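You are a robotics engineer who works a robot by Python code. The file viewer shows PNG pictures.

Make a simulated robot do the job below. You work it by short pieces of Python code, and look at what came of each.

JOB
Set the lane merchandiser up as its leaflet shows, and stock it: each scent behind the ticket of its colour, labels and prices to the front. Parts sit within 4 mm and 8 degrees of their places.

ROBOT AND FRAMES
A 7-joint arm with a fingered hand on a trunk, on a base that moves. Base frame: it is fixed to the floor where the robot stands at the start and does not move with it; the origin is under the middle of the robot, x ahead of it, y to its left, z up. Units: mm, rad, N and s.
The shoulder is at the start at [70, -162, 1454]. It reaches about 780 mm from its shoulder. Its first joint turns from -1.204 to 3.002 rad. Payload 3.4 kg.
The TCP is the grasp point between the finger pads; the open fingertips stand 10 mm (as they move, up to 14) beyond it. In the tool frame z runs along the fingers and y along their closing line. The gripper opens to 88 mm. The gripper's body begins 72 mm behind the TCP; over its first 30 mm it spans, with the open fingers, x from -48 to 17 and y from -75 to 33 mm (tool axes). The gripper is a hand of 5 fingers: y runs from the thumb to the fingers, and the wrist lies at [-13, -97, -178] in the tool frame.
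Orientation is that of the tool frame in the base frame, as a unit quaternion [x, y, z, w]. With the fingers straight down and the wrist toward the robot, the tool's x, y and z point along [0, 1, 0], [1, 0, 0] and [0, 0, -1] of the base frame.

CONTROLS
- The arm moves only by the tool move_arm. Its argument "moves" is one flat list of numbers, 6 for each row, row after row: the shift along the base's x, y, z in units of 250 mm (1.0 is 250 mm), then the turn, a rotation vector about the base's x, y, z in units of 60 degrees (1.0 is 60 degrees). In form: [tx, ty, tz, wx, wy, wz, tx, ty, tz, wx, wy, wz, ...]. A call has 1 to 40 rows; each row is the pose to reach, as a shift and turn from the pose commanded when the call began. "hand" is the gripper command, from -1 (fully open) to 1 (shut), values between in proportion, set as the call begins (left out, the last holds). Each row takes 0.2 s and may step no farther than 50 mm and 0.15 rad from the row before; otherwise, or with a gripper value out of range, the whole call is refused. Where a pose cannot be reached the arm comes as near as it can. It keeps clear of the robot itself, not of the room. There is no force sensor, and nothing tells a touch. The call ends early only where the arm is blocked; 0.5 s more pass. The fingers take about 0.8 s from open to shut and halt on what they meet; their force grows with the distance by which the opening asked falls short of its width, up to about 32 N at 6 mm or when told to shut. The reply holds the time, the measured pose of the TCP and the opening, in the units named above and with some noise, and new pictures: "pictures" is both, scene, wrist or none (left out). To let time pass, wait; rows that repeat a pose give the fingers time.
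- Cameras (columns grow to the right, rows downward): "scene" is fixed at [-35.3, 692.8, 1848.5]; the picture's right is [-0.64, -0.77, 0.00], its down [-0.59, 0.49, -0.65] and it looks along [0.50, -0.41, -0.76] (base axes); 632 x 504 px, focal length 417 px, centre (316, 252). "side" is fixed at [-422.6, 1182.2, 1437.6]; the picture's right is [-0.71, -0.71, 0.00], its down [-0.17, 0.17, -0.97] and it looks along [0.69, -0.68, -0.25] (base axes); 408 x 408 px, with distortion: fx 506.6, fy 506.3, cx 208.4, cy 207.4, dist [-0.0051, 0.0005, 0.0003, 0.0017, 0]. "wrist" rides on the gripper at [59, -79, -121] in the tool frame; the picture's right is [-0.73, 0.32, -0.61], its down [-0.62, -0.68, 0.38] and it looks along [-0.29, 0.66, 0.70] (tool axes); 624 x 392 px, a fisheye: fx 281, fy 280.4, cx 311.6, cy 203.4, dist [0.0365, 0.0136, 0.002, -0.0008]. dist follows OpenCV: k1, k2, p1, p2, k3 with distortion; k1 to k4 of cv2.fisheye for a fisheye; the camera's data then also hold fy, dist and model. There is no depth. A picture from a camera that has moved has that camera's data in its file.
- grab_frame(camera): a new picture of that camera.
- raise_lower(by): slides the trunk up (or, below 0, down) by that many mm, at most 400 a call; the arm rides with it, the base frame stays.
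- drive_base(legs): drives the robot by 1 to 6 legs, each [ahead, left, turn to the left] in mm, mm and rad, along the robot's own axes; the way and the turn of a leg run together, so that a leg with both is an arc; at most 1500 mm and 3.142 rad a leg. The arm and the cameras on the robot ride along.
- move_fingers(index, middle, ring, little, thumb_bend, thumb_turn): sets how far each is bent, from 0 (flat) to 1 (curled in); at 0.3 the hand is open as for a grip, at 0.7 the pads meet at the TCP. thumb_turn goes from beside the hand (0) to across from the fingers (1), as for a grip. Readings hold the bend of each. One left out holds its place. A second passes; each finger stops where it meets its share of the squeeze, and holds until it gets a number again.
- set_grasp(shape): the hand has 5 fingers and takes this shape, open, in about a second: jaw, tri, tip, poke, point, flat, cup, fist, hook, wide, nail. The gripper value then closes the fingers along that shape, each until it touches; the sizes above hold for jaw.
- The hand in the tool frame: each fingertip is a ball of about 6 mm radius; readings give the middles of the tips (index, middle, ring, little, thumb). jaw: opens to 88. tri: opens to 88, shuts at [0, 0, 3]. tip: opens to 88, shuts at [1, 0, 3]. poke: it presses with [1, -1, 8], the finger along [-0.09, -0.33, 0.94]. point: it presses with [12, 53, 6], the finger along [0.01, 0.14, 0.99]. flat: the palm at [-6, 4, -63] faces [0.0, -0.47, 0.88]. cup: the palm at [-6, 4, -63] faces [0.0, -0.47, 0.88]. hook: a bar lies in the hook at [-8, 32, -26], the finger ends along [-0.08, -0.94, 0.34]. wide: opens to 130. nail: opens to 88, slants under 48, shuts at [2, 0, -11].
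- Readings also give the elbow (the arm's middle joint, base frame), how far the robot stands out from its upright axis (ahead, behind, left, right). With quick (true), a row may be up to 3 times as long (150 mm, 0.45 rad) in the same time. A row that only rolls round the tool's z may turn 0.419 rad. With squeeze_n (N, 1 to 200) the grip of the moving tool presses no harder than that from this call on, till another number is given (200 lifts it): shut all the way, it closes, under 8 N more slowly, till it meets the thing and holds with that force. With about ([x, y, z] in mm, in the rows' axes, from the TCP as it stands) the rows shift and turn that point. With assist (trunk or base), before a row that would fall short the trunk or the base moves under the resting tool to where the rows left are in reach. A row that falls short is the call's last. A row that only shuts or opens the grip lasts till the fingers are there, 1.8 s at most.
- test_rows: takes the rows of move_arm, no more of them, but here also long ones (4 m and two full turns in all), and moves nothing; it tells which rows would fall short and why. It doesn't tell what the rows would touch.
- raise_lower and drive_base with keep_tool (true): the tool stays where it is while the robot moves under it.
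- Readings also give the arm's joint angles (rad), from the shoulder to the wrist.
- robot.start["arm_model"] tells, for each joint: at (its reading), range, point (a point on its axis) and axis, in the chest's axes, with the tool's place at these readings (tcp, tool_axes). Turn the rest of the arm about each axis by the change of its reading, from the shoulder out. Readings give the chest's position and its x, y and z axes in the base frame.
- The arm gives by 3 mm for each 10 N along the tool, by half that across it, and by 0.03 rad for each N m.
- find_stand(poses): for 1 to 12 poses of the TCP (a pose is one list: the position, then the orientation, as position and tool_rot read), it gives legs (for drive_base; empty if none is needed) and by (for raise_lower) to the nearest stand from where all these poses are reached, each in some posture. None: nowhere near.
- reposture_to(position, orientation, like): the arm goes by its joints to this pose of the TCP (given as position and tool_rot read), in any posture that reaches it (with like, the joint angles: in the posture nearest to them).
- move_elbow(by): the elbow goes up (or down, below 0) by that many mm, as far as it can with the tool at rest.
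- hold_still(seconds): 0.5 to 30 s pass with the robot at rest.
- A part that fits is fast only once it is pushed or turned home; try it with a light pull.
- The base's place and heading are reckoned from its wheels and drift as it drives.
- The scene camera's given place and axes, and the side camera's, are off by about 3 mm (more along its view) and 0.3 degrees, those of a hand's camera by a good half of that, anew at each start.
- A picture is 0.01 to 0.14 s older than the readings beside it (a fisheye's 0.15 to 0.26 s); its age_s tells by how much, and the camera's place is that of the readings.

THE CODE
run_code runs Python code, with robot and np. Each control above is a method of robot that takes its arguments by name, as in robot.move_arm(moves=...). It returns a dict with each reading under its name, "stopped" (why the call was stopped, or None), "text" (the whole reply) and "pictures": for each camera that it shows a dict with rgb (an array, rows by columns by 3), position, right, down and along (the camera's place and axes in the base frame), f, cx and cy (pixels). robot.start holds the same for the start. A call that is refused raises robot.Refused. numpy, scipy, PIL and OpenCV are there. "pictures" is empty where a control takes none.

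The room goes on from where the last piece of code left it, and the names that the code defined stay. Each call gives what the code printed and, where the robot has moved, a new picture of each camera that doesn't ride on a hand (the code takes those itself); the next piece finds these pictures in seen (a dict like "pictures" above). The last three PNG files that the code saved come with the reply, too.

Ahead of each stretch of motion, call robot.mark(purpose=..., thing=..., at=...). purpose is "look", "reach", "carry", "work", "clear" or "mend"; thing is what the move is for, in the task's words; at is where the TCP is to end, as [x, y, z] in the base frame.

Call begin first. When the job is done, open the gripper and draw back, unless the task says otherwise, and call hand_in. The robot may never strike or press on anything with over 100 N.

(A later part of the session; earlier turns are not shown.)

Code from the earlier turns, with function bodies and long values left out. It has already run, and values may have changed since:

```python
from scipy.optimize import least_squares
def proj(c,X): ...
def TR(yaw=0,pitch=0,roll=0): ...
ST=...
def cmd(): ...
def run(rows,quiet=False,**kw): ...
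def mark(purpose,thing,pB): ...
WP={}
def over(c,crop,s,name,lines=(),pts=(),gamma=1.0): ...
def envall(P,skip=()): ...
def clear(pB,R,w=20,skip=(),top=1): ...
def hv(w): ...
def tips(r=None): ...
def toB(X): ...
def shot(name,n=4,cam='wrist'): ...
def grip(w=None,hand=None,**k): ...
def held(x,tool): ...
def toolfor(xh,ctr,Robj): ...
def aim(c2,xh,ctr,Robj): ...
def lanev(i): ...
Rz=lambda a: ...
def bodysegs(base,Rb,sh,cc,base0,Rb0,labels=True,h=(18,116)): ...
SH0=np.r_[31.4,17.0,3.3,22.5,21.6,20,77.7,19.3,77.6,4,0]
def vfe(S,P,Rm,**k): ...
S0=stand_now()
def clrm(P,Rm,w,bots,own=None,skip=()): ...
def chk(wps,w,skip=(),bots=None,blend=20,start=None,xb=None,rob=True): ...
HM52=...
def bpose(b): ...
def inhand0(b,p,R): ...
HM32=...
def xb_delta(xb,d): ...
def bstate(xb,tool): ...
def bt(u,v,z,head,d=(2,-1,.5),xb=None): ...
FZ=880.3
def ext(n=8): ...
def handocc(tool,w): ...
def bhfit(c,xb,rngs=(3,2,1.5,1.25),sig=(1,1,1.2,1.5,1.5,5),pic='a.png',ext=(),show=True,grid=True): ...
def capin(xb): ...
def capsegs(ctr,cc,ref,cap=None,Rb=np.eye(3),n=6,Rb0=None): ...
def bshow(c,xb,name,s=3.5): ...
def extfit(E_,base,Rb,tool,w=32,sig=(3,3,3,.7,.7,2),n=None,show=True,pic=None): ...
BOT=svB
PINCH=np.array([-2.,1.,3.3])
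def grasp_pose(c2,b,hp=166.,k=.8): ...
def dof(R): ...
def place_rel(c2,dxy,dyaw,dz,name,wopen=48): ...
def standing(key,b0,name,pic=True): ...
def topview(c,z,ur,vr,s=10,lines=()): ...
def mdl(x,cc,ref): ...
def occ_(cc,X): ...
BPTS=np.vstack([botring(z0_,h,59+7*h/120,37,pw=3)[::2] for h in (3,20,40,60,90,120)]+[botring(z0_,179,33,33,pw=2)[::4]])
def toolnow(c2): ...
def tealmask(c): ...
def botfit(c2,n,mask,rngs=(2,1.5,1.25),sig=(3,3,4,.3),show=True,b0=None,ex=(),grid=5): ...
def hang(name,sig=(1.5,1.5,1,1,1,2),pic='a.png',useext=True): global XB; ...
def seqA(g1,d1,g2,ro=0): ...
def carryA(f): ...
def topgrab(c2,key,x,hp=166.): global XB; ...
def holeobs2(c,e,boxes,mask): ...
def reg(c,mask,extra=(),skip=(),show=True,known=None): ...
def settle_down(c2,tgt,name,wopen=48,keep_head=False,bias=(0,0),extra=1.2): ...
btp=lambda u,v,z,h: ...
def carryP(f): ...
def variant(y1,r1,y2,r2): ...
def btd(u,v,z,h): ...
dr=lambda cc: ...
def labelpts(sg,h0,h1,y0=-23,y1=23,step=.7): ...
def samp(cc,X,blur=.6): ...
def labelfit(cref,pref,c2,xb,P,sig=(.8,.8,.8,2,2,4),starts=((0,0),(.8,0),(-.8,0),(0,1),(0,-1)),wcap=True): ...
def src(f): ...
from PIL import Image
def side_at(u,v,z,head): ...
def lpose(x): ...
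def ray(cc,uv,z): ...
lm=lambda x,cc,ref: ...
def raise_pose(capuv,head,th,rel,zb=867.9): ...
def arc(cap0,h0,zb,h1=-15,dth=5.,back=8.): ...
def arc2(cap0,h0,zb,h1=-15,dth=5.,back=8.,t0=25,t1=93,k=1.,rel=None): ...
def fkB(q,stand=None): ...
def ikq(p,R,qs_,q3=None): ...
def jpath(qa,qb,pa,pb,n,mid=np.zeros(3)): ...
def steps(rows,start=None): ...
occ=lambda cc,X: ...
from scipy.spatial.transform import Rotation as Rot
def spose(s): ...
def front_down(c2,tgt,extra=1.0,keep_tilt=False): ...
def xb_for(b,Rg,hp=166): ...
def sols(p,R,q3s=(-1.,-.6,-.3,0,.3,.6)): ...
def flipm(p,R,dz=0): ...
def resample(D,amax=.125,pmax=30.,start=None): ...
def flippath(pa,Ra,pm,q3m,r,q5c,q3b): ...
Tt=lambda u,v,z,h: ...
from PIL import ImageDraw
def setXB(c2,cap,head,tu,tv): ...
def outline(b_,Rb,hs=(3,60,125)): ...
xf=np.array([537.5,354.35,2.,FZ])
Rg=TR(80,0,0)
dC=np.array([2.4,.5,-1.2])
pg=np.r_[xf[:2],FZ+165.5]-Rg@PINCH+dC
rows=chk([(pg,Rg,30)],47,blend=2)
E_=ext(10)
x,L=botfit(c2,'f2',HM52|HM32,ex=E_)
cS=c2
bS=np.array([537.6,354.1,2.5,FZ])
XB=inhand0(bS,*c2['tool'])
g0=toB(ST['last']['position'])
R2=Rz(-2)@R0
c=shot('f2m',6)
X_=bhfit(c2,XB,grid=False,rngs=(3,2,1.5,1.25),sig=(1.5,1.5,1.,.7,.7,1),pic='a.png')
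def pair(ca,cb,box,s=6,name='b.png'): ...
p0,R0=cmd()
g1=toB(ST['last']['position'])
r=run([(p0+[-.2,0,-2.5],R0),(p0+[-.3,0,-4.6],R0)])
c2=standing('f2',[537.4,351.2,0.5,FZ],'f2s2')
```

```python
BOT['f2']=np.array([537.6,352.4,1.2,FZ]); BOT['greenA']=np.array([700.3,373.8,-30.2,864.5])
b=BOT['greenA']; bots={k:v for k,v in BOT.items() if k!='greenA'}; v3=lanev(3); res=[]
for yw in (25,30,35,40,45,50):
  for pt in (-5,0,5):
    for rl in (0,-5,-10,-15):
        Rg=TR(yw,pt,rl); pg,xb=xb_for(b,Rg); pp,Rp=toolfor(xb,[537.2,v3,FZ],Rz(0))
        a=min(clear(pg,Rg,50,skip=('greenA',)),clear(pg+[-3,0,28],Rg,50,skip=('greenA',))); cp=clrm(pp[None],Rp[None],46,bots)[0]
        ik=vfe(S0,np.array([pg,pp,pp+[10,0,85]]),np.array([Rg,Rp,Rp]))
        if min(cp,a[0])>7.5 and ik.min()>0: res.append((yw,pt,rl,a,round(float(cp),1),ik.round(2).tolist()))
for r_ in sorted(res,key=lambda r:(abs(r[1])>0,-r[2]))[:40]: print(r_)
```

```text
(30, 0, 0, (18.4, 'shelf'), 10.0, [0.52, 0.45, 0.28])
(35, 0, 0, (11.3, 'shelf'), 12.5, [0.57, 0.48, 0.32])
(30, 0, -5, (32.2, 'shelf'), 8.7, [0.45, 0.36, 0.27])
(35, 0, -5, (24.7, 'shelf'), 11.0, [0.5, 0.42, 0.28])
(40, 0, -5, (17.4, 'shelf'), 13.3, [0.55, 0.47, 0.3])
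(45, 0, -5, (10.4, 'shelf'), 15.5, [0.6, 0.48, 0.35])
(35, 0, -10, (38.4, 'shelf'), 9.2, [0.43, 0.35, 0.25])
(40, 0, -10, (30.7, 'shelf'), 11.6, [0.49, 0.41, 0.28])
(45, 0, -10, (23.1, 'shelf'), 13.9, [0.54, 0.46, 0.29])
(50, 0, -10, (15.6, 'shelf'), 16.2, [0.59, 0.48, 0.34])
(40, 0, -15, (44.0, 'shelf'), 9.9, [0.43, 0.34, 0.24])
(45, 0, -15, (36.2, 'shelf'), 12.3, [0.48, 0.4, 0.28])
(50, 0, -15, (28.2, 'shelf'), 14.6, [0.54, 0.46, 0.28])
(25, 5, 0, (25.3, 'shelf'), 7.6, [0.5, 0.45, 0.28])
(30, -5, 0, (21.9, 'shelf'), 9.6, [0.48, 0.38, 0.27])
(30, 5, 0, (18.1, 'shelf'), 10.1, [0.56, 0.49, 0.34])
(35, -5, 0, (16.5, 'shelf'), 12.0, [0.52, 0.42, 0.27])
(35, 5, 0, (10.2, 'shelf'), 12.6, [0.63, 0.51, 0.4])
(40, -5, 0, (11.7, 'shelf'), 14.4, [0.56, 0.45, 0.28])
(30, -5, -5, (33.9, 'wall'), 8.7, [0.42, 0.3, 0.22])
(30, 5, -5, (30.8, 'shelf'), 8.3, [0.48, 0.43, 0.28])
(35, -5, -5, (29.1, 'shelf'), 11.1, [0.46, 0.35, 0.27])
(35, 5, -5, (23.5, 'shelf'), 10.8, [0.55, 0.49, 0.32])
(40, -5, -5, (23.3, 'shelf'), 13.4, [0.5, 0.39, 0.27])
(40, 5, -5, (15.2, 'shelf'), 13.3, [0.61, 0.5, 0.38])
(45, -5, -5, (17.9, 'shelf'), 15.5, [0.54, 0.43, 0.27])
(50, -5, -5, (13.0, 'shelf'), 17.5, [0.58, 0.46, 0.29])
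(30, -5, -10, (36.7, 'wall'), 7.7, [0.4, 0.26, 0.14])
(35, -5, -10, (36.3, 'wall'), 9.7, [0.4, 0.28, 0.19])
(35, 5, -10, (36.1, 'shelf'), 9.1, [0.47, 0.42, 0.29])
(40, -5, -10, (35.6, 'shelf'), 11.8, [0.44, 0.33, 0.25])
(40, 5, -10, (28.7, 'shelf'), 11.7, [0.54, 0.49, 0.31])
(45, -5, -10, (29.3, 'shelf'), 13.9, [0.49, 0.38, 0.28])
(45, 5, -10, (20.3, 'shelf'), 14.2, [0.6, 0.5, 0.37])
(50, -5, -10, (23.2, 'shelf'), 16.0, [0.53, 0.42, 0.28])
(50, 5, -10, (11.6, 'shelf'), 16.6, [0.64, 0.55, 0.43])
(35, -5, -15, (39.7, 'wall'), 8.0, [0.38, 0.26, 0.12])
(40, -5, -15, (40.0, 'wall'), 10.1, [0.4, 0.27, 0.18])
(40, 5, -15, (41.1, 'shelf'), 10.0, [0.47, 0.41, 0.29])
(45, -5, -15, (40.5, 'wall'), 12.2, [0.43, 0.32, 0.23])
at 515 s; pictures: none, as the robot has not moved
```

```python
Rg=TR(38,0,-4); pg,xb=xb_for(BOT['greenA'],Rg); pHv=pg+[0,1,27]; p0,R0=cmd()
wps=[(p0+[2,0,28],R0,20),(np.array([590,368,1086.]),TR(60,0,-3)),(pHv+[-22,2,16],Rg),(pHv,Rg)]
rows=chk(wps,50,blend=14); cl=[clear(p,R,50) for p,R in rows]; print(cl)
assert min(cl[1:])[0]>9
mark('reach','front jasmine bottle',pg)
run(rows+[rows[-1]],hand=hv(50))
c=shot('gA_h',6); E_=ext(10)
s=extfit(E_,*bpose(BOT['greenA']),c['tool'],w=50,sig=(3,3,.3,.01,.01,4),n='greenA',pic='c.png'); print(s)
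x,L=botfit(c,'greenA',HM52,sig=(3,3,2,2),b0=np.r_[s[:2],s[3],865.5]); print(x)
over(c,(0,0,624,392),2,'a.png',lines=L,gamma=.8)
```

```text
rows 9 hand (6.2, 'f2') at row 0, ik 0.43 at row 6 forearm axis (86, 'shelf') | every row is in reach
[(7.2, 'f2'), (12.9, 'f2'), (14.0, 'f2'), (21.3, 'f2'), (36.5, 'f2'), (33.9, 'greenA'), (24.3, 'greenA'), (16.2, 'greenA'), (13.5, 'greenA')]
t 517.5 p [ 697.3  376.8 1059.8] err [-0.9  0.8 -0.9] rot err [-0.02  0.38 -0.04] grip 49.6 stopped None
   q [ 0.84  0.69 -1.03  1.23  0.59 -0.92  0.71] elbow [ 504.   87. 1297.] chest [  78.  140. 1454.]
   fit n [67, 78] med|r| [0.38, 0.15] sd [0.3  0.27 0.23 0.01 0.01 0.73]
[700.51 373.6  864.47 -30.08  -0.    -0.  ]
   fit n [79] med|r| [0.15] sd [0.15 0.05 0.32 0.27]
[701.84 369.49 -29.82 863.44]
at 517 s; pictures: scene, side, c.png, a.png
```

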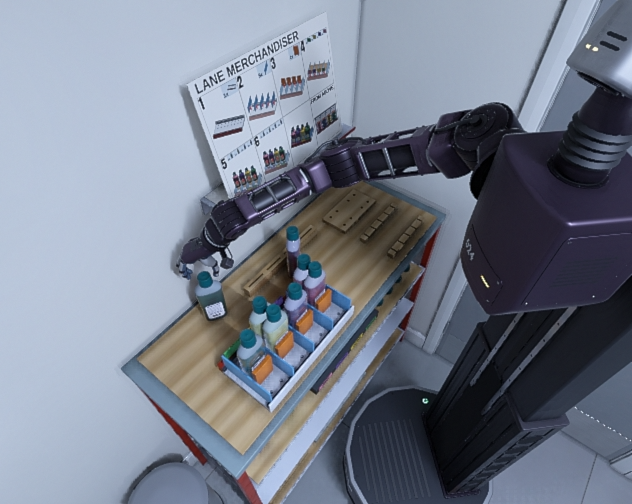

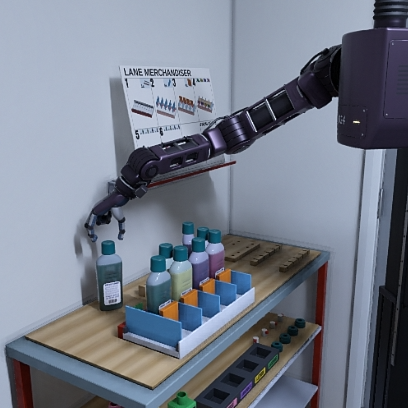

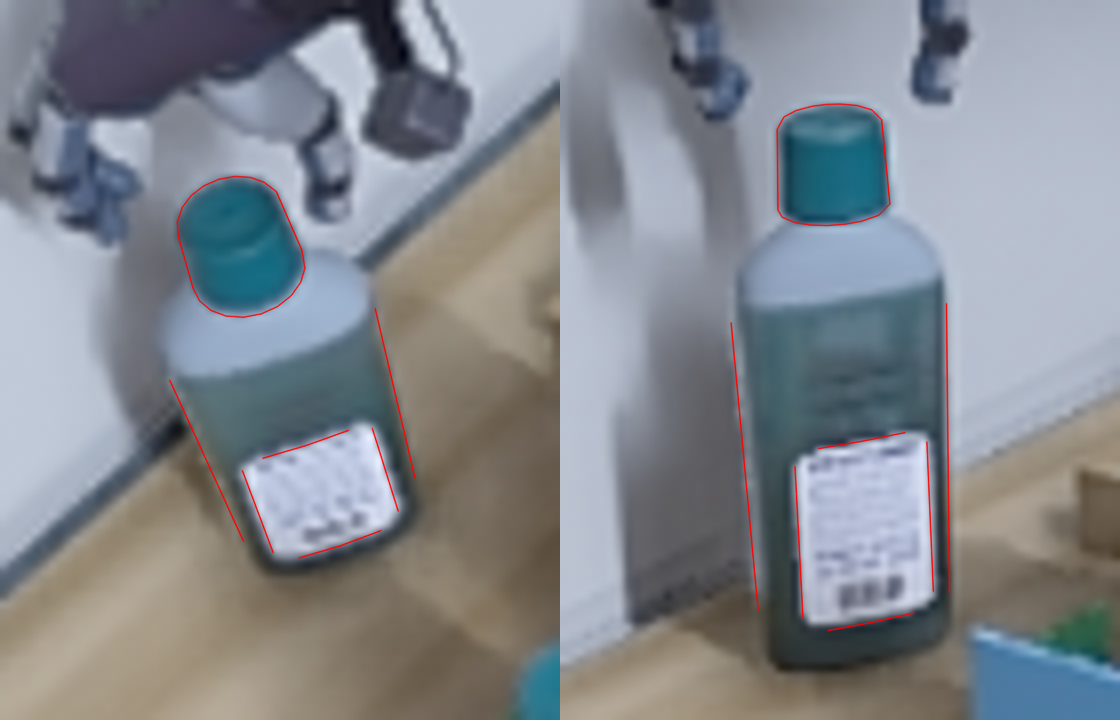

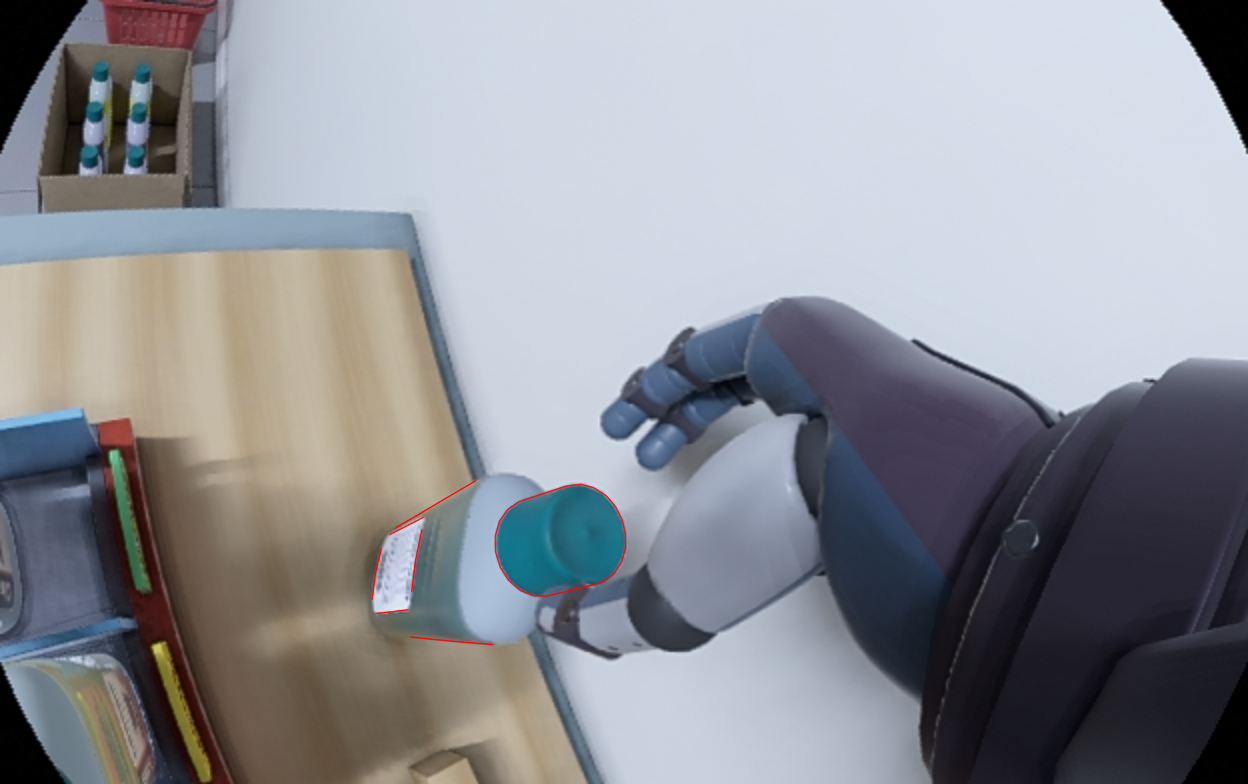

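```python
BOT['greenA']=np.array([701.8,369.5,-30.,863.8])
mark('reach','front jasmine bottle',pg)
b,p,R,dC=topgrab(c,'greenA',np.array([701.8,369.5,-30.]),hp=165.)
c1=shot('gA_g',4)
X_=bhfit(c1,XB,grid=True,rngs=(3,2,1.5,1.25),sig=(1.5,1.5,1,.5,.5,1.5),pic='a.png'); print(capin(X_),bstate(X_,c1['tool']))
p0,R0=cmd(); d_=(3,-.3,-1.2)
wp=[(p0+[0,0,5],R0,4),(p0+[-4,4,28],R0,18),bt(655,402,932,-18,d_),bt(600,426,958,-3,d_),bt(560,v3,958,0,d_),bt(547,v3,953,0,d_),bt(544,v3,932,0,d_)+(20,),bt(543,v3,905,0,d_)+(12,)]
rows=chk(wp,32,xb=XB,blend=12)
for r_ in rows:
    b_,Rb=held(XB,(r_[0]-d_,r_[1])); d=envall(b_+BPTS@Rb.T,('bench',)); print(b_.round(),min((round(float(v.min()),1),k) for k,v in d.items()),clear(r_[0],r_[1],32))
```

```text
t 518.4 p [ 700.9  373.2 1032.5] err [-0.4  1.5 -0.3] rot err [0.08 0.32 0.07] grip 49.6 stopped None
   q [ 0.81  0.65 -1.03  1.13  0.57 -0.84  0.68] elbow [ 499.   93. 1285.] chest [  78.  140. 1454.]
   cap in tool before closing [-2.3  0.2  2.9]
   tips [[6.8, 19.5, 3.7], [-7.2, 18.4, 2.9], [-20.9, -4.9, -51.9], [-30.0, -6.7, -56.2], [-0.4, -20.9, 2.1]] bend [0.58, 0.6, 0.99, 0.99, 0.56, 1.0] w 24.8
   fit n [67] med|r| [0.15] sd [0.28 0.22 0.54 0.11 0.08 0.29]
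   change in hand [-0.59  1.9  -0.5  -0.45 -0.18 -0.38]
[-1.   1.7  3.3] [703.85 369.69 862.97 -30.38   0.15   0.53]
rows 14 hand (14.1, 'shelf') at row 0, ik 0.34 at row 8 bottle (5.7, 'r3') at row 11 forearm axis (66, 'shelf') | every row is in reach
[701. 370. 869.] (59.3, 'wall') (15.7, 'shelf')
[700. 371. 873.] (59.9, 'wall') (17.7, 'shelf')
[697. 374. 890.] (63.6, 'wall') (25.5, 'shelf')
[688. 380. 902.] (72.8, 'wall') (35.1, 'shelf')
[667. 394. 921.] (69.0, 'rail') (54.2, 'shelf')
[640. 409. 939.] (47.0, 'r3') (77.5, 'shelf')
[612. 421. 953.] (31.5, 'd3') (80.2, 'f2')
[581. 428. 958.] (17.8, 'd3') (73.5, 'f2')
[556. 429. 956.] (14.0, 'f2') (65.0, 'b3')
[546. 429. 942.] (7.5, 'd3') (49.0, 'b3')
[544. 429. 931.] (7.5, 'd3') (38.9, 'b3')
[544. 429. 919.] (7.0, 'd3') (29.8, 'b3')
[543. 429. 908.] (6.7, 'd3') (22.8, 'b3')
[543. 429. 905.] (6.5, 'd3') (21.5, 'b3')
at 520 s; pictures: scene, side, a.png
```

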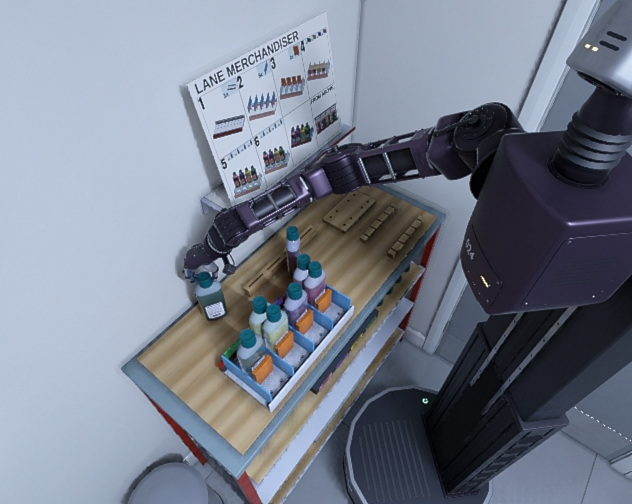

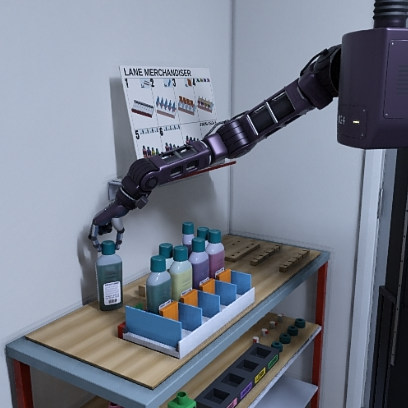

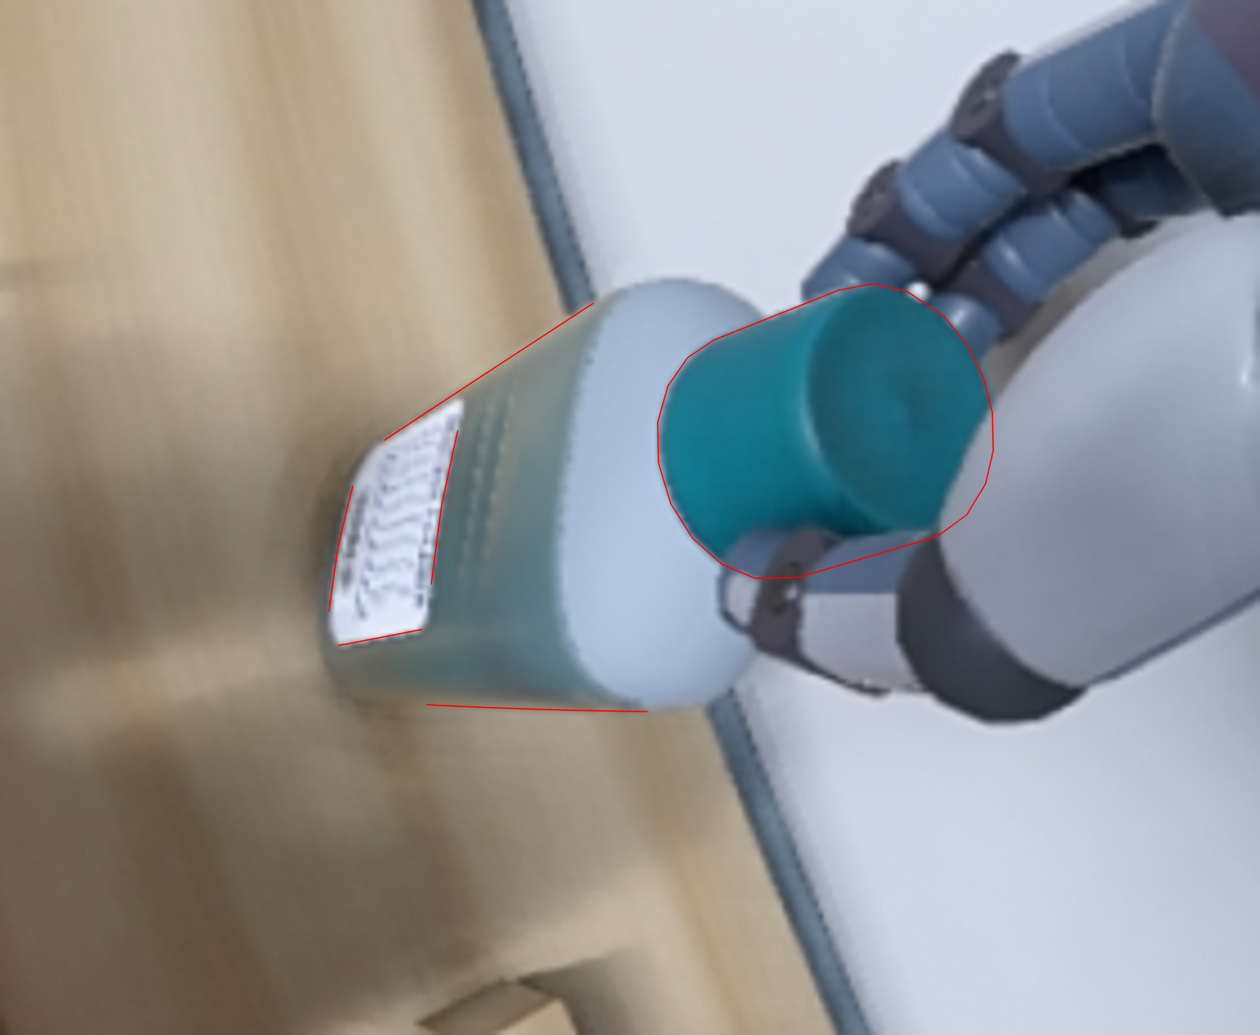

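```python
XB=X_; cG=c1; XG=X_.copy()
wp=[(p0+[0,0,5],R0,4),(p0+[-4,4,28],R0,18),bt(655,402,932,-18,d_),bt(600,426,958,-3,d_),bt(560,v3,959,0,d_),bt(547,v3,954,0,d_),bt(544,v3,932,0,d_)+(20,),bt(543,v3,905,0,d_)+(12,)]
rows=chk(wp,32,xb=XB,blend=12)
mark('carry','front jasmine bottle',bt(537.2,v3,FZ,0,d_)[0])
run(rows+[rows[-1]]); tips()
c2=hang('f3a')
pair(cG,c2,(170,215,300,345))
```

```text
rows 14 hand (14.1, 'shelf') at row 0, ik 0.35 at row 8 bottle (5.7, 'r3') at row 11 forearm axis (66, 'shelf') | every row is in reach
t 523.2 p [ 542.8  427.5 1072. ] err [-1.5 -0.3 -1.1] rot err [-0.01  0.02 -0.23] grip 23.4 stopped None
   q [ 0.78  0.7  -1.13  1.67  0.61 -0.96  0.55] elbow [ 500.   76. 1287.] chest [  78.  140. 1454.]
   tips [[8.0, 19.6, 4.5], [-7.2, 18.4, 2.9], [-21.1, -3.8, -55.0], [-30.6, -4.9, -58.6], [-0.4, -20.9, 2.1]] bend [0.58, 0.6, 1.0, 1.0, 0.56, 1.0] w 23.4
   as before [542.   428.27 906.72  -0.2    0.25  -0.06] 
   wrist     [543.82 426.35 906.47  -0.42  -0.52   0.73] cap [ 542.3  428.5 1072.4] [-0.4  1.9  3.6] 
   with ext  [541.72 425.79 905.97   1.92   0.24   1.01] tool-cmd [-3.3 -1.   2.9]
at 523 s; pictures: scene, side, a.png, c.png, b.png
```

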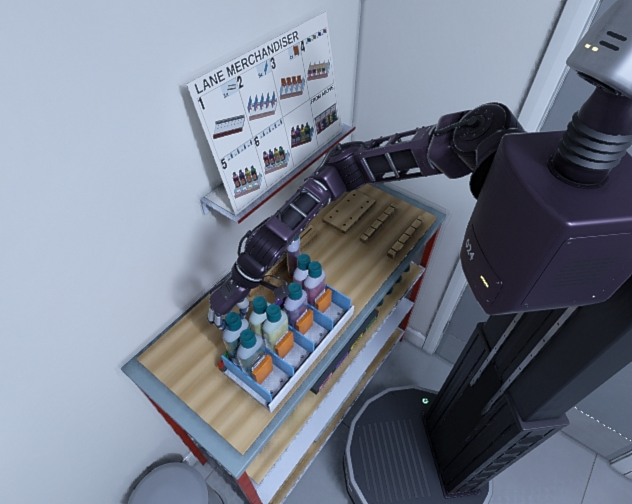

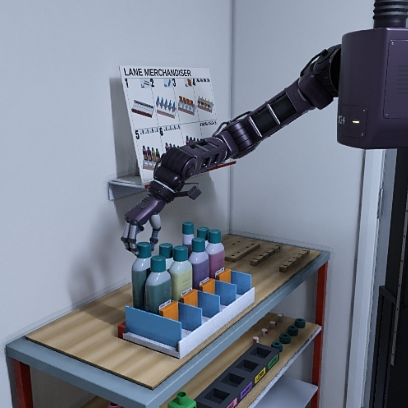

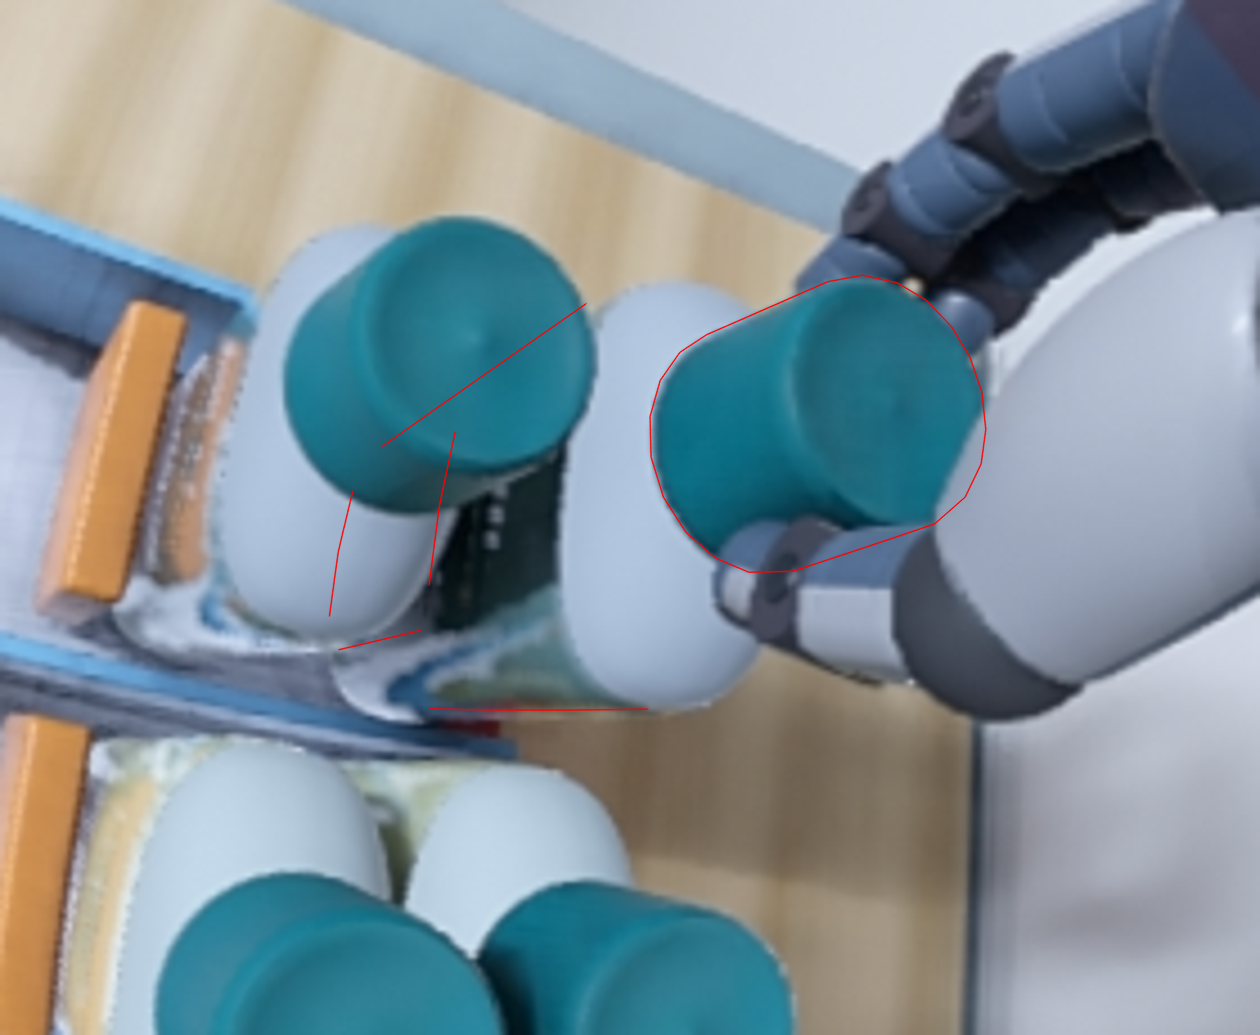

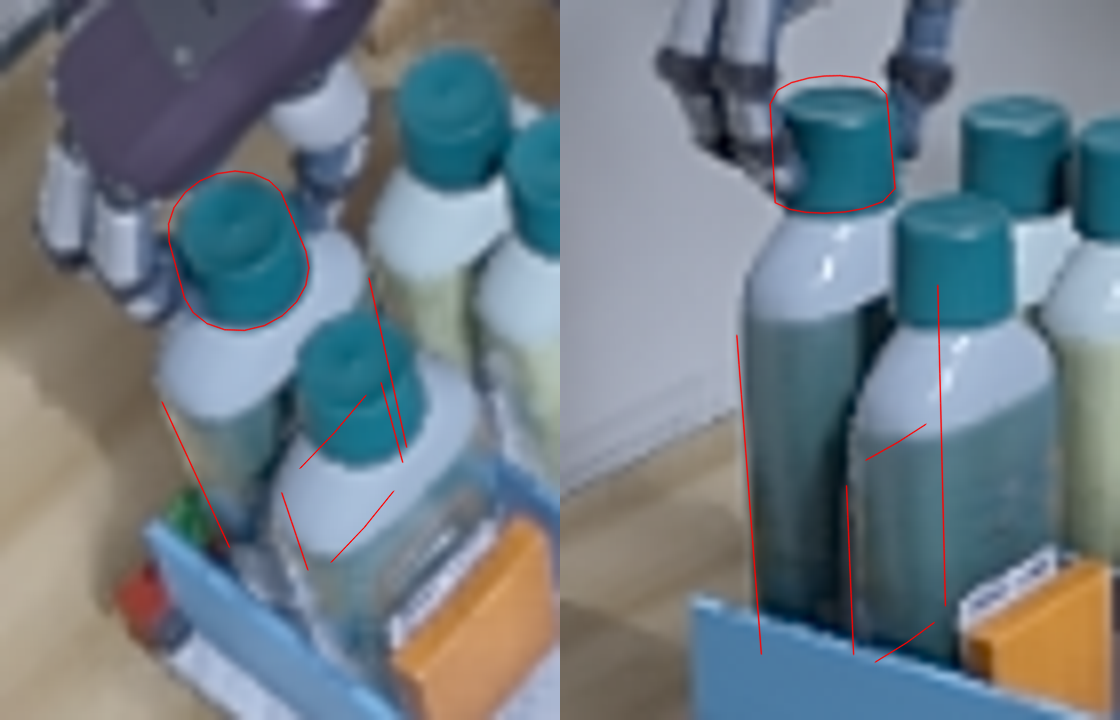

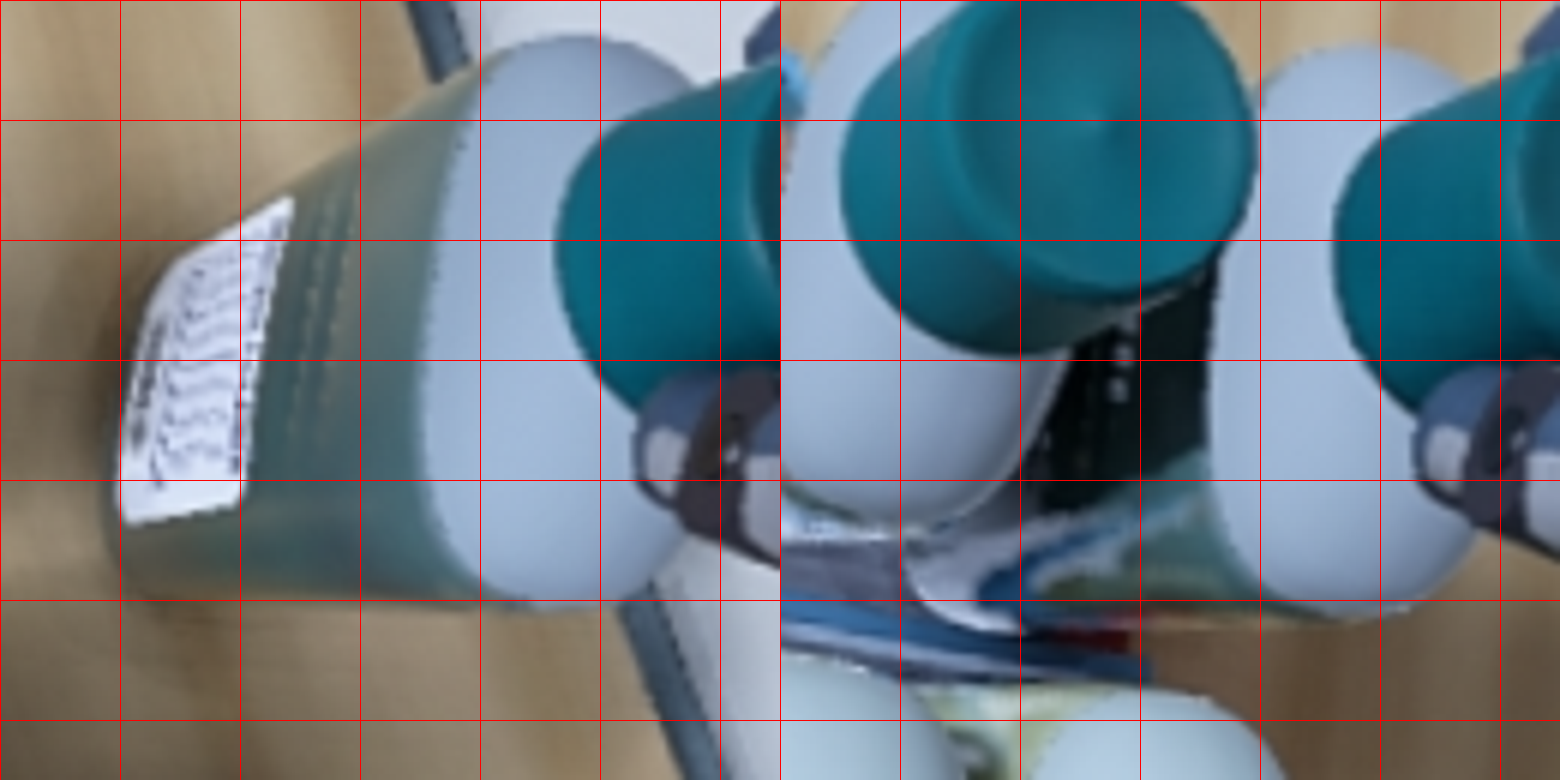

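```python
from scipy.ndimage import map_coordinates, gaussian_filter
def shoulder_obs(cc,xb,rng=3.):
    """sub-pixel edge of the pale shoulder (liquid line and silhouette) along normals of the model ring at h=125"""
    b_,Rb=held(xb,cc['tool']); P=np.array(outline(b_,Rb,hs=(124,))[0]); t=np.linspace(0,len(P)-1,121)[:-1]; P=np.c_[[np.interp(t,np.arange(len(P)),P[:,k]) for k in range(3)]].T
    uv=proj(cc,P); tg=np.roll(uv,-1,0)-np.roll(uv,1,0); n=np.c_[tg[:,1],-tg[:,0]]; n/=np.linalg.norm(n,axis=1)[:,None]+1e-9; n*=np.sign(((uv-uv.mean(0))*n).sum(1))[:,None]
    im=gaussian_filter(cc['rgb'][...,2].astype(float),.6); s=np.arange(-6,4.01,.25); o=np.full(len(uv),np.nan)
    for i in range(len(uv)):
        pr=map_coordinates(im,[uv[i,1]+s*n[i,1],uv[i,0]+s*n[i,0]],order=1); g=-np.gradient(pr); j=g.argmax()
        if g[j]>2.2 and 1<j<len(s)-2: o[i]=s[j]+.25*.5*(g[j-1]-g[j+1])/(g[j-1]-2*g[j]+g[j+1])
    return (P-b_)@Rb,uv,n,o
Pl,uv,n,oa=shoulder_obs(cG,XG); _,uv2,n2,ob=shoulder_obs(c2,XG)
ok=np.isfinite(oa+ob)&(HM32[uv[:,1].astype(int),uv[:,0].astype(int)]==HM32[50,300] if False else True)&(uv[:,0]<272)
print(np.c_[uv,n,oa,ob,ob-oa][ok].round(1))
```

```text
[[254.  221.9  -0.3  -0.9  -2.6  -2.8  -0.2]
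 [252.8 222.4  -0.5  -0.9  -2.8  -3.9  -1.1]
 [251.8 223.2  -0.6  -0.8  -2.8  -3.3  -0.5]
 [250.7 224.1  -0.6  -0.8  -2.7  -3.9  -1.2]
 [249.7 224.9  -0.7  -0.7  -2.7  -4.2  -1.4]
 [248.8 226.2  -0.8  -0.6  -3.2  -3.7  -0.5]
 [247.9 227.4  -0.8  -0.6  -2.4  -3.6  -1.1]
 [247.  228.7  -0.9  -0.5  -2.7  -4.2  -1.5]
 [246.2 230.3  -0.9  -0.4  -2.4  -4.4  -2.1]
 [245.5 231.9  -0.9  -0.4  -3.4  -3.6  -0.2]
 [244.7 233.5  -0.9  -0.4  -4.1  -5.3  -1.2]
 [239.9 252.9  -1.   -0.2  -2.6  -5.6  -3. ]
 [239.5 255.4  -1.   -0.2  -3.1  -4.1  -1. ]
 [239.1 257.9  -1.   -0.2  -3.4  -3.5  -0.1]
 [238.7 260.4  -1.   -0.1  -3.9  -3.9  -0. ]
 [238.3 263.   -1.   -0.1  -3.1  -4.1  -1. ]
 [238.  265.5  -1.   -0.1  -2.6  -3.6  -1. ]
 [237.6 268.1  -1.   -0.1  -2.9  -3.9  -0.9]
 [237.3 270.6  -1.   -0.1  -3.2  -4.1  -0.9]
 [237.  273.2  -1.   -0.1  -3.4  -3.7  -0.3]
 [236.7 275.7  -1.   -0.1  -3.8  -3.9  -0. ]
 [236.5 278.2  -1.   -0.1  -2.9  -3.9  -0.9]
 [236.4 280.7  -1.   -0.1  -3.1  -4.1  -1. ]
 [236.2 283.2  -1.   -0.   -3.4  -4.4  -1. ]
 [236.3 285.5  -1.    0.   -3.2  -4.2  -1. ]
 [236.3 287.9  -1.    0.   -4.1  -5.1  -1. ]
 [236.3 290.3  -1.    0.1  -4.1  -5.2  -1. ]
 [236.6 292.4  -1.    0.1  -3.9  -4.9  -1. ]
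 [236.8 294.6  -1.    0.1  -3.7  -4.7  -0.9]
 [237.1 296.7  -1.    0.2  -4.4  -4.6  -0.3]
 [237.6 298.7  -1.    0.3  -4.1  -4.4  -0.3]
 [238.1 300.6  -1.    0.3  -3.7  -4.4  -0.7]
 [238.7 302.5  -0.9   0.4  -4.5  -5.1  -0.6]
 [239.5 304.1  -0.9   0.4  -4.6  -4.8  -0.2]
 [240.3 305.7  -0.9   0.4  -3.4  -4.5  -1. ]
 [241.1 307.3  -0.8   0.6  -3.9  -4.   -0.1]
 [242.2 308.6  -0.7   0.7  -3.5  -4.1  -0.6]
 [243.4 309.9  -0.7   0.7  -3.3  -3.9  -0.6]
 [244.5 311.1  -0.6   0.8  -3.6  -3.7  -0. ]
 [246.  312.   -0.5   0.9  -3.2  -3.2  -0. ]
 [247.6 313.   -0.5   0.9  -2.7  -2.4   0.4]
 [249.1 313.9  -0.4   0.9  -2.6  -2.4   0.2]
 [251.5 314.5  -0.3   1.   -2.   -1.2   0.8]
 [254.  315.1  -0.2   1.   -1.6  -0.6   1. ]
 [256.4 315.7  -0.2   1.   -1.1  -0.1   1. ]
 [259.6 316.1  -0.1   1.   -0.6   0.4   1. ]
 [262.7 316.4  -0.1   1.   -0.9   1.1   2. ]
 [265.8 316.7   0.    1.   -1.1   1.9   3. ]
 [267.4 316.3   0.2   1.   -0.9   1.4   2.3]
 [268.9 315.9   0.2   1.   -0.5   1.6   2.1]
 [270.4 315.6   0.4   0.9  -1.2   1.3   2.5]
 [271.6 314.8   0.6   0.8   1.1   2.4   1.3]]
at 523 s; pictures: none, as the robot has not moved
```

```python
def edge_at(im,uv,n,lo,hi,sign,thr):
    s=np.arange(lo,hi+.01,.25); o=np.full(len(uv),np.nan)
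    for i in range(len(uv)):
        pr=map_coordinates(im,[uv[i,1]+s*n[i,1],uv[i,0]+s*n[i,0]],order=3,prefilter=False); g=sign*np.gradient(pr); j=g.argmax()
        if g[j]>thr and 1<j<len(s)-2: o[i]=s[j]+.25*.5*(g[j-1]-g[j+1])/(g[j-1]-2*g[j]+g[j+1])
    return o
def difffit(ca,cb,xb,sig=(1,1,.6,3,3,2),xmax=273,show=True):
    b_,Rb=held(xb,ca['tool']); obs=[]
    Pl,uv,n,oa=shoulder_obs(ca,xb); _,_,_,ob=shoulder_obs(cb,xb); ok=np.isfinite(oa+ob)&(uv[:,0]<xmax)&~((uv[:,1]<235)&(uv[:,0]>256)); obs.append((Pl[ok],n[ok],(ob-oa)[ok]))
    S_=np.array([s[:2] for s in capsegs(b_,ca,b_,Rb=Rb)]); P=np.vstack([S_[:,0]*(1-t)+S_[:,1]*t for t in (.17,.5,.83)]); T_=np.vstack([S_[:,1]-S_[:,0]]*3)
    uv=proj(ca,P); tg=proj(ca,P+T_*.01)-uv; n=np.c_[tg[:,1],-tg[:,0]]; n/=np.linalg.norm(n,axis=1)[:,None]; n*=np.sign(((uv-uv.mean(0))*n).sum(1))[:,None]
    f=lambda cc:gaussian_filter(cc['rgb'][...,0].astype(float),.6)
    oa=edge_at(f(ca),uv,n,-3,3,1,3.); ob=edge_at(f(cb),uv,n,-3,3,1,3.); ok=np.isfinite(oa+ob); obs.append((((P-b_)@Rb)[ok],n[ok],(ob-oa)[ok]))
    Pl=np.vstack([o[0] for o in obs]); n=np.vstack([o[1] for o in obs]); d=np.concatenate([o[2] for o in obs])
    def pr(x):
        b2,R2=held(xb_delta(xb,x),ca['tool']); return proj(ca,b2+Pl@R2.T)
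    u0=pr(np.zeros(6)); s=least_squares(lambda x:np.r_[(((pr(x)-u0)*n).sum(1)-d)/.35,x/np.array(sig)],np.zeros(6),loss='soft_l1')
    if show: print('   n',[len(o[2]) for o in obs],'delta',s.x.round(2),'sd',np.sqrt(np.diag(np.linalg.pinv(s.jac.T@s.jac))).round(2))
    return xb_delta(xb,s.x)
c=WP['f3a']; c2=reg(c,HM32,extra=[held(XB,c['tool'])],known=('b2','b3','f2'))
X_=difffit(cG,c2,XG); print(bstate(XG,c2['tool']),bstate(X_,c2['tool']),capin(X_))
over(cG,(170,215,300,345),7,'a.png',lines=outline(*held(XG,cG['tool']),hs=(3,124)),gamma=.7)
over(c2,(170,215,300,345),7,'b.png',lines=outline(*held(X_,c2['tool']),hs=(3,124))+outline(*bpose(BOT['b3']),hs=(3,)),gamma=.7)
```

```text
fit n [114] med|r| [0.21] sd [0.17 0.2  0.16 0.05 0.04 0.06]
   holes 4 start [ 2.13 -0.35 -0.87] tray off by [ 4.22  0.69 -5.97 -0.13  0.25 -0.2 ] tool-cmd [-4.49 -0.67  3.61]
   n [53, 38] delta [-1.1  -0.49  0.94 -0.36 -2.19  0.26] sd [0.25 0.2  0.39 0.28 0.23 0.27]
[541.69 428.59 907.41  -0.    -0.06  -0.07] [546.92 427.08 908.48   0.27  -2.25   0.28] [-0.2  0.9  2.4]
at 523 s; pictures: a.png, b.png
```

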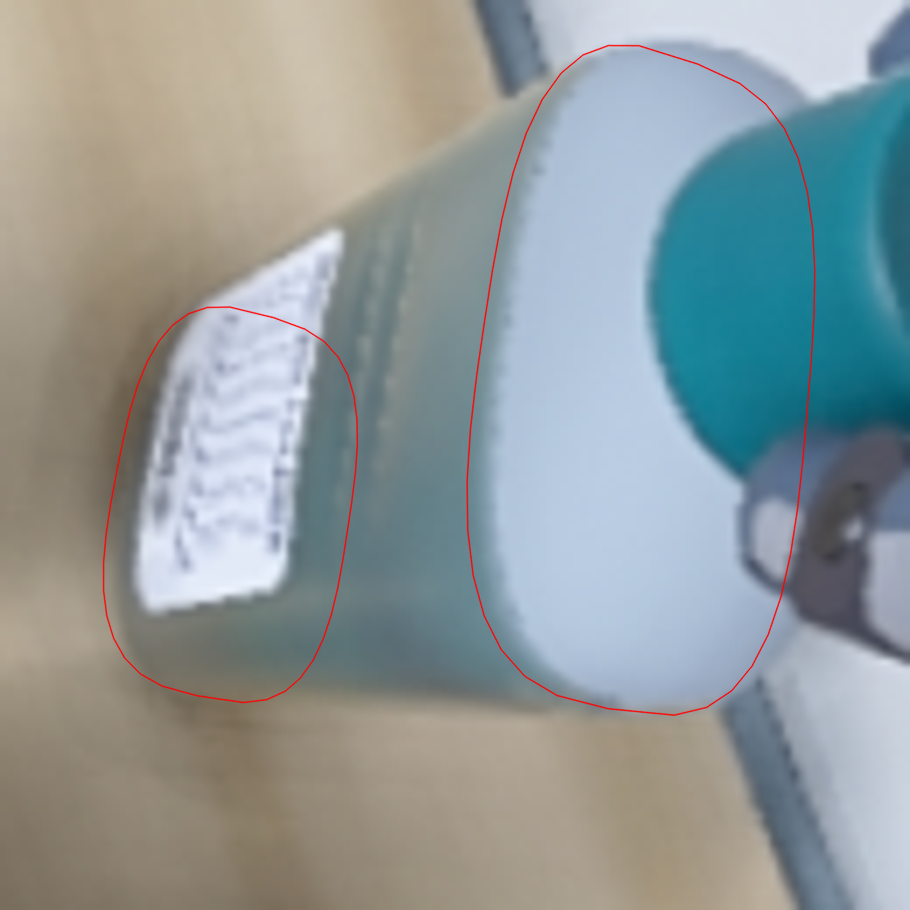

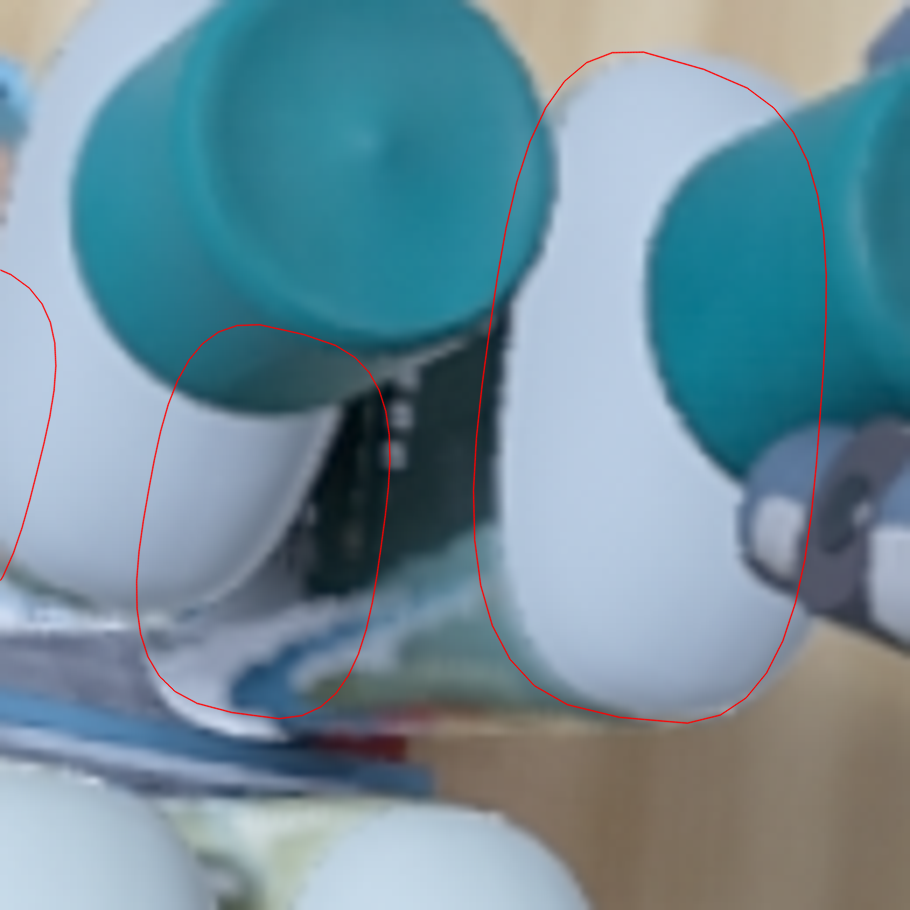

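```python
b_,Rb=held(X_,c2['tool']); cap=b_+Rb@[0,0,166]; print(cap)
Xh=setXB(c2,cap+[0,.7,0],0.3,-2.0,1.8); print(bstate(Xh,c2['tool']))
def crop2(ca,xa,cb,xb_,box=(175,280,285,335),s=12):
    ims=[]
    for cc,xx in ((ca,xa),(cb,xb_)):
        a=cc['rgb'][box[1]:box[3],box[0]:box[2]].astype(float); a=np.clip((a-20)/150,0,1)**.8*255
        im=Image.fromarray(a.astype(np.uint8)).resize(((box[2]-box[0])*s,(box[3]-box[1])*s),Image.BICUBIC); d=ImageDraw.Draw(im); bb,RR=held(xx,cc['tool'])
        for l in outline(bb,RR,hs=(3,124))+[[q[0],q[1]] for q in bodysegs(bb,RR,SH0,cc,bb,RR,labels=False)]:
            uv=(proj(cc,np.array(l))+.5-box[:2])*s; d.line([tuple(q) for q in uv],fill=(255,0,0))
        ims.append(im)
    o=Image.new('RGB',(ims[0].width,ims[0].height*2)); o.paste(ims[0],(0,0)); o.paste(ims[1],(0,ims[0].height)); o.save('a.png')
crop2(cG,XG,c2,Xh)
```

```text
[ 540.41  427.9  1074.35]
[546.21 423.39 908.53   0.3   -2.     1.8 ]
at 523 s; pictures: a.png
```

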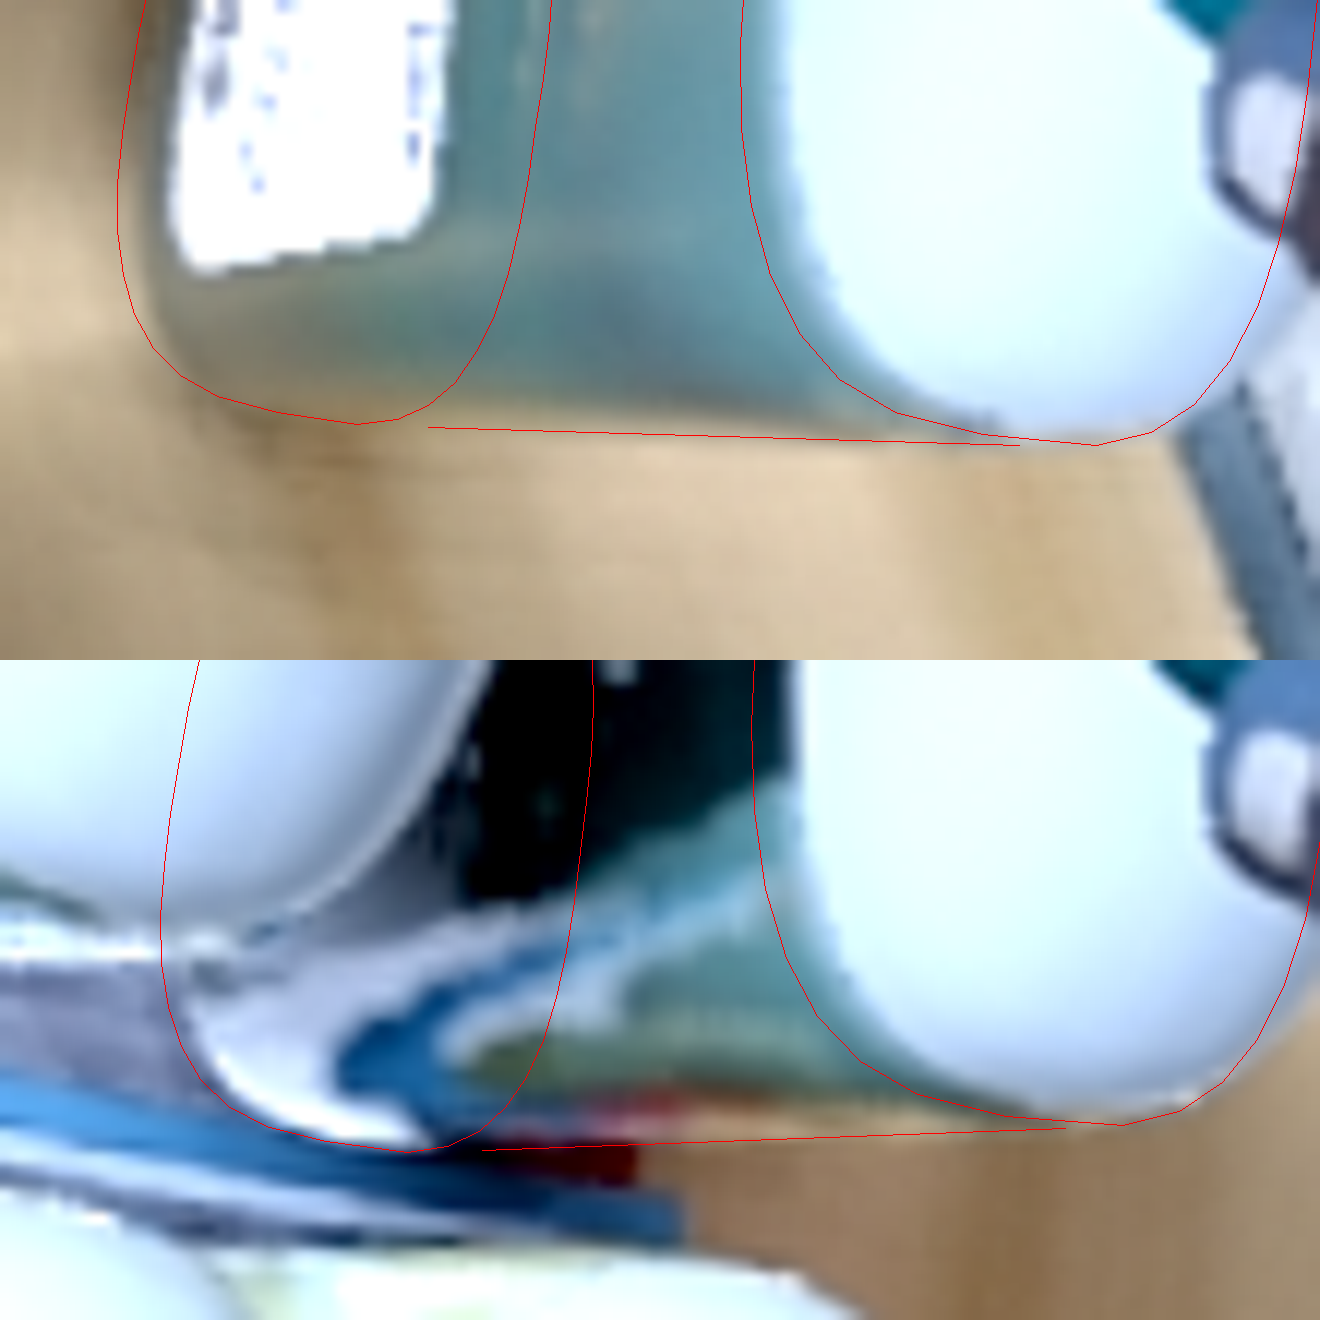

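```python
XB=Xh; p0,R0=cmd(); p,R=aim(c2,XB,[537.0,429.6,904.],Rz(0)); print(p-p0)
goal=toB(ST['last']['position'])[:2]+(p-p0)[:2]; rv=Rot.from_matrix(R@R0.T).as_rotvec()
r=run([(p0+(p-p0)*t,Rot.from_rotvec(rv*t).as_matrix()@R0) for t in (.3,.75,1)]); print('left',goal-toB(r['position'])[:2])
c=shot('f3b',6); c2=reg(c,HM32,extra=[held(XB,c['tool'])],known=('b2','b3','f2'))
print(bstate(XB,c2['tool'])); X_=difffit(WP['f3a'],c2,XB); print(bstate(X_,c2['tool']),capin(X_))
crop2(WP['f3a'],XB,c2,XB)
E_=ext(10); s=extfit(E_,*held(XB,c2['tool']),c2['tool'],w=32,sig=(3,3,3,.3,.3,1),pic='c.png'); b_,Rb=spose(s); print(s,'cap',b_+Rb@[0,0,166])
```

```text
[-3.34  0.93 -4.37]
t 524.2 p [ 540.5  431.3 1068.8] err [-0.4  2.5  0.1] rot err [-0.19  0.29  0.2 ] grip 23.4 stopped None
   q [ 0.76  0.7  -1.12  1.66  0.64 -0.92  0.54] elbow [ 496.   75. 1285.] chest [  78.  140. 1454.]
left [-1.02 -2.8 ]
   fit n [120] med|r| [0.19] sd [0.25 0.19 0.17 0.05 0.06 0.06]
   holes 4 start [ 2.14 -0.35 -0.97] tray off by [ 3.53 -0.85 -0.2   0.07  0.63 -0.04] tool-cmd [-2.01  0.44  2.17]
[540.28 429.62 902.57   0.16  -0.27   0.37]
   n [43, 38] delta [-0.04  0.01 -0.09  0.05 -0.71 -0.42] sd [0.18 0.14 0.27 0.21 0.28 0.42]
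[542.29 429.77 902.5   -0.26  -0.98   0.32] [0.1 1.5 2.4]
   fit n [13, 27] med|r| [0.7, 0.09] sd [0.53 0.57 0.54 0.26 0.25 0.95]
[538.09 429.6  901.71   0.67  -0.17   0.29] cap [ 537.6   430.44 1067.71]
at 524 s; pictures: scene, side, a.png, c.png
```

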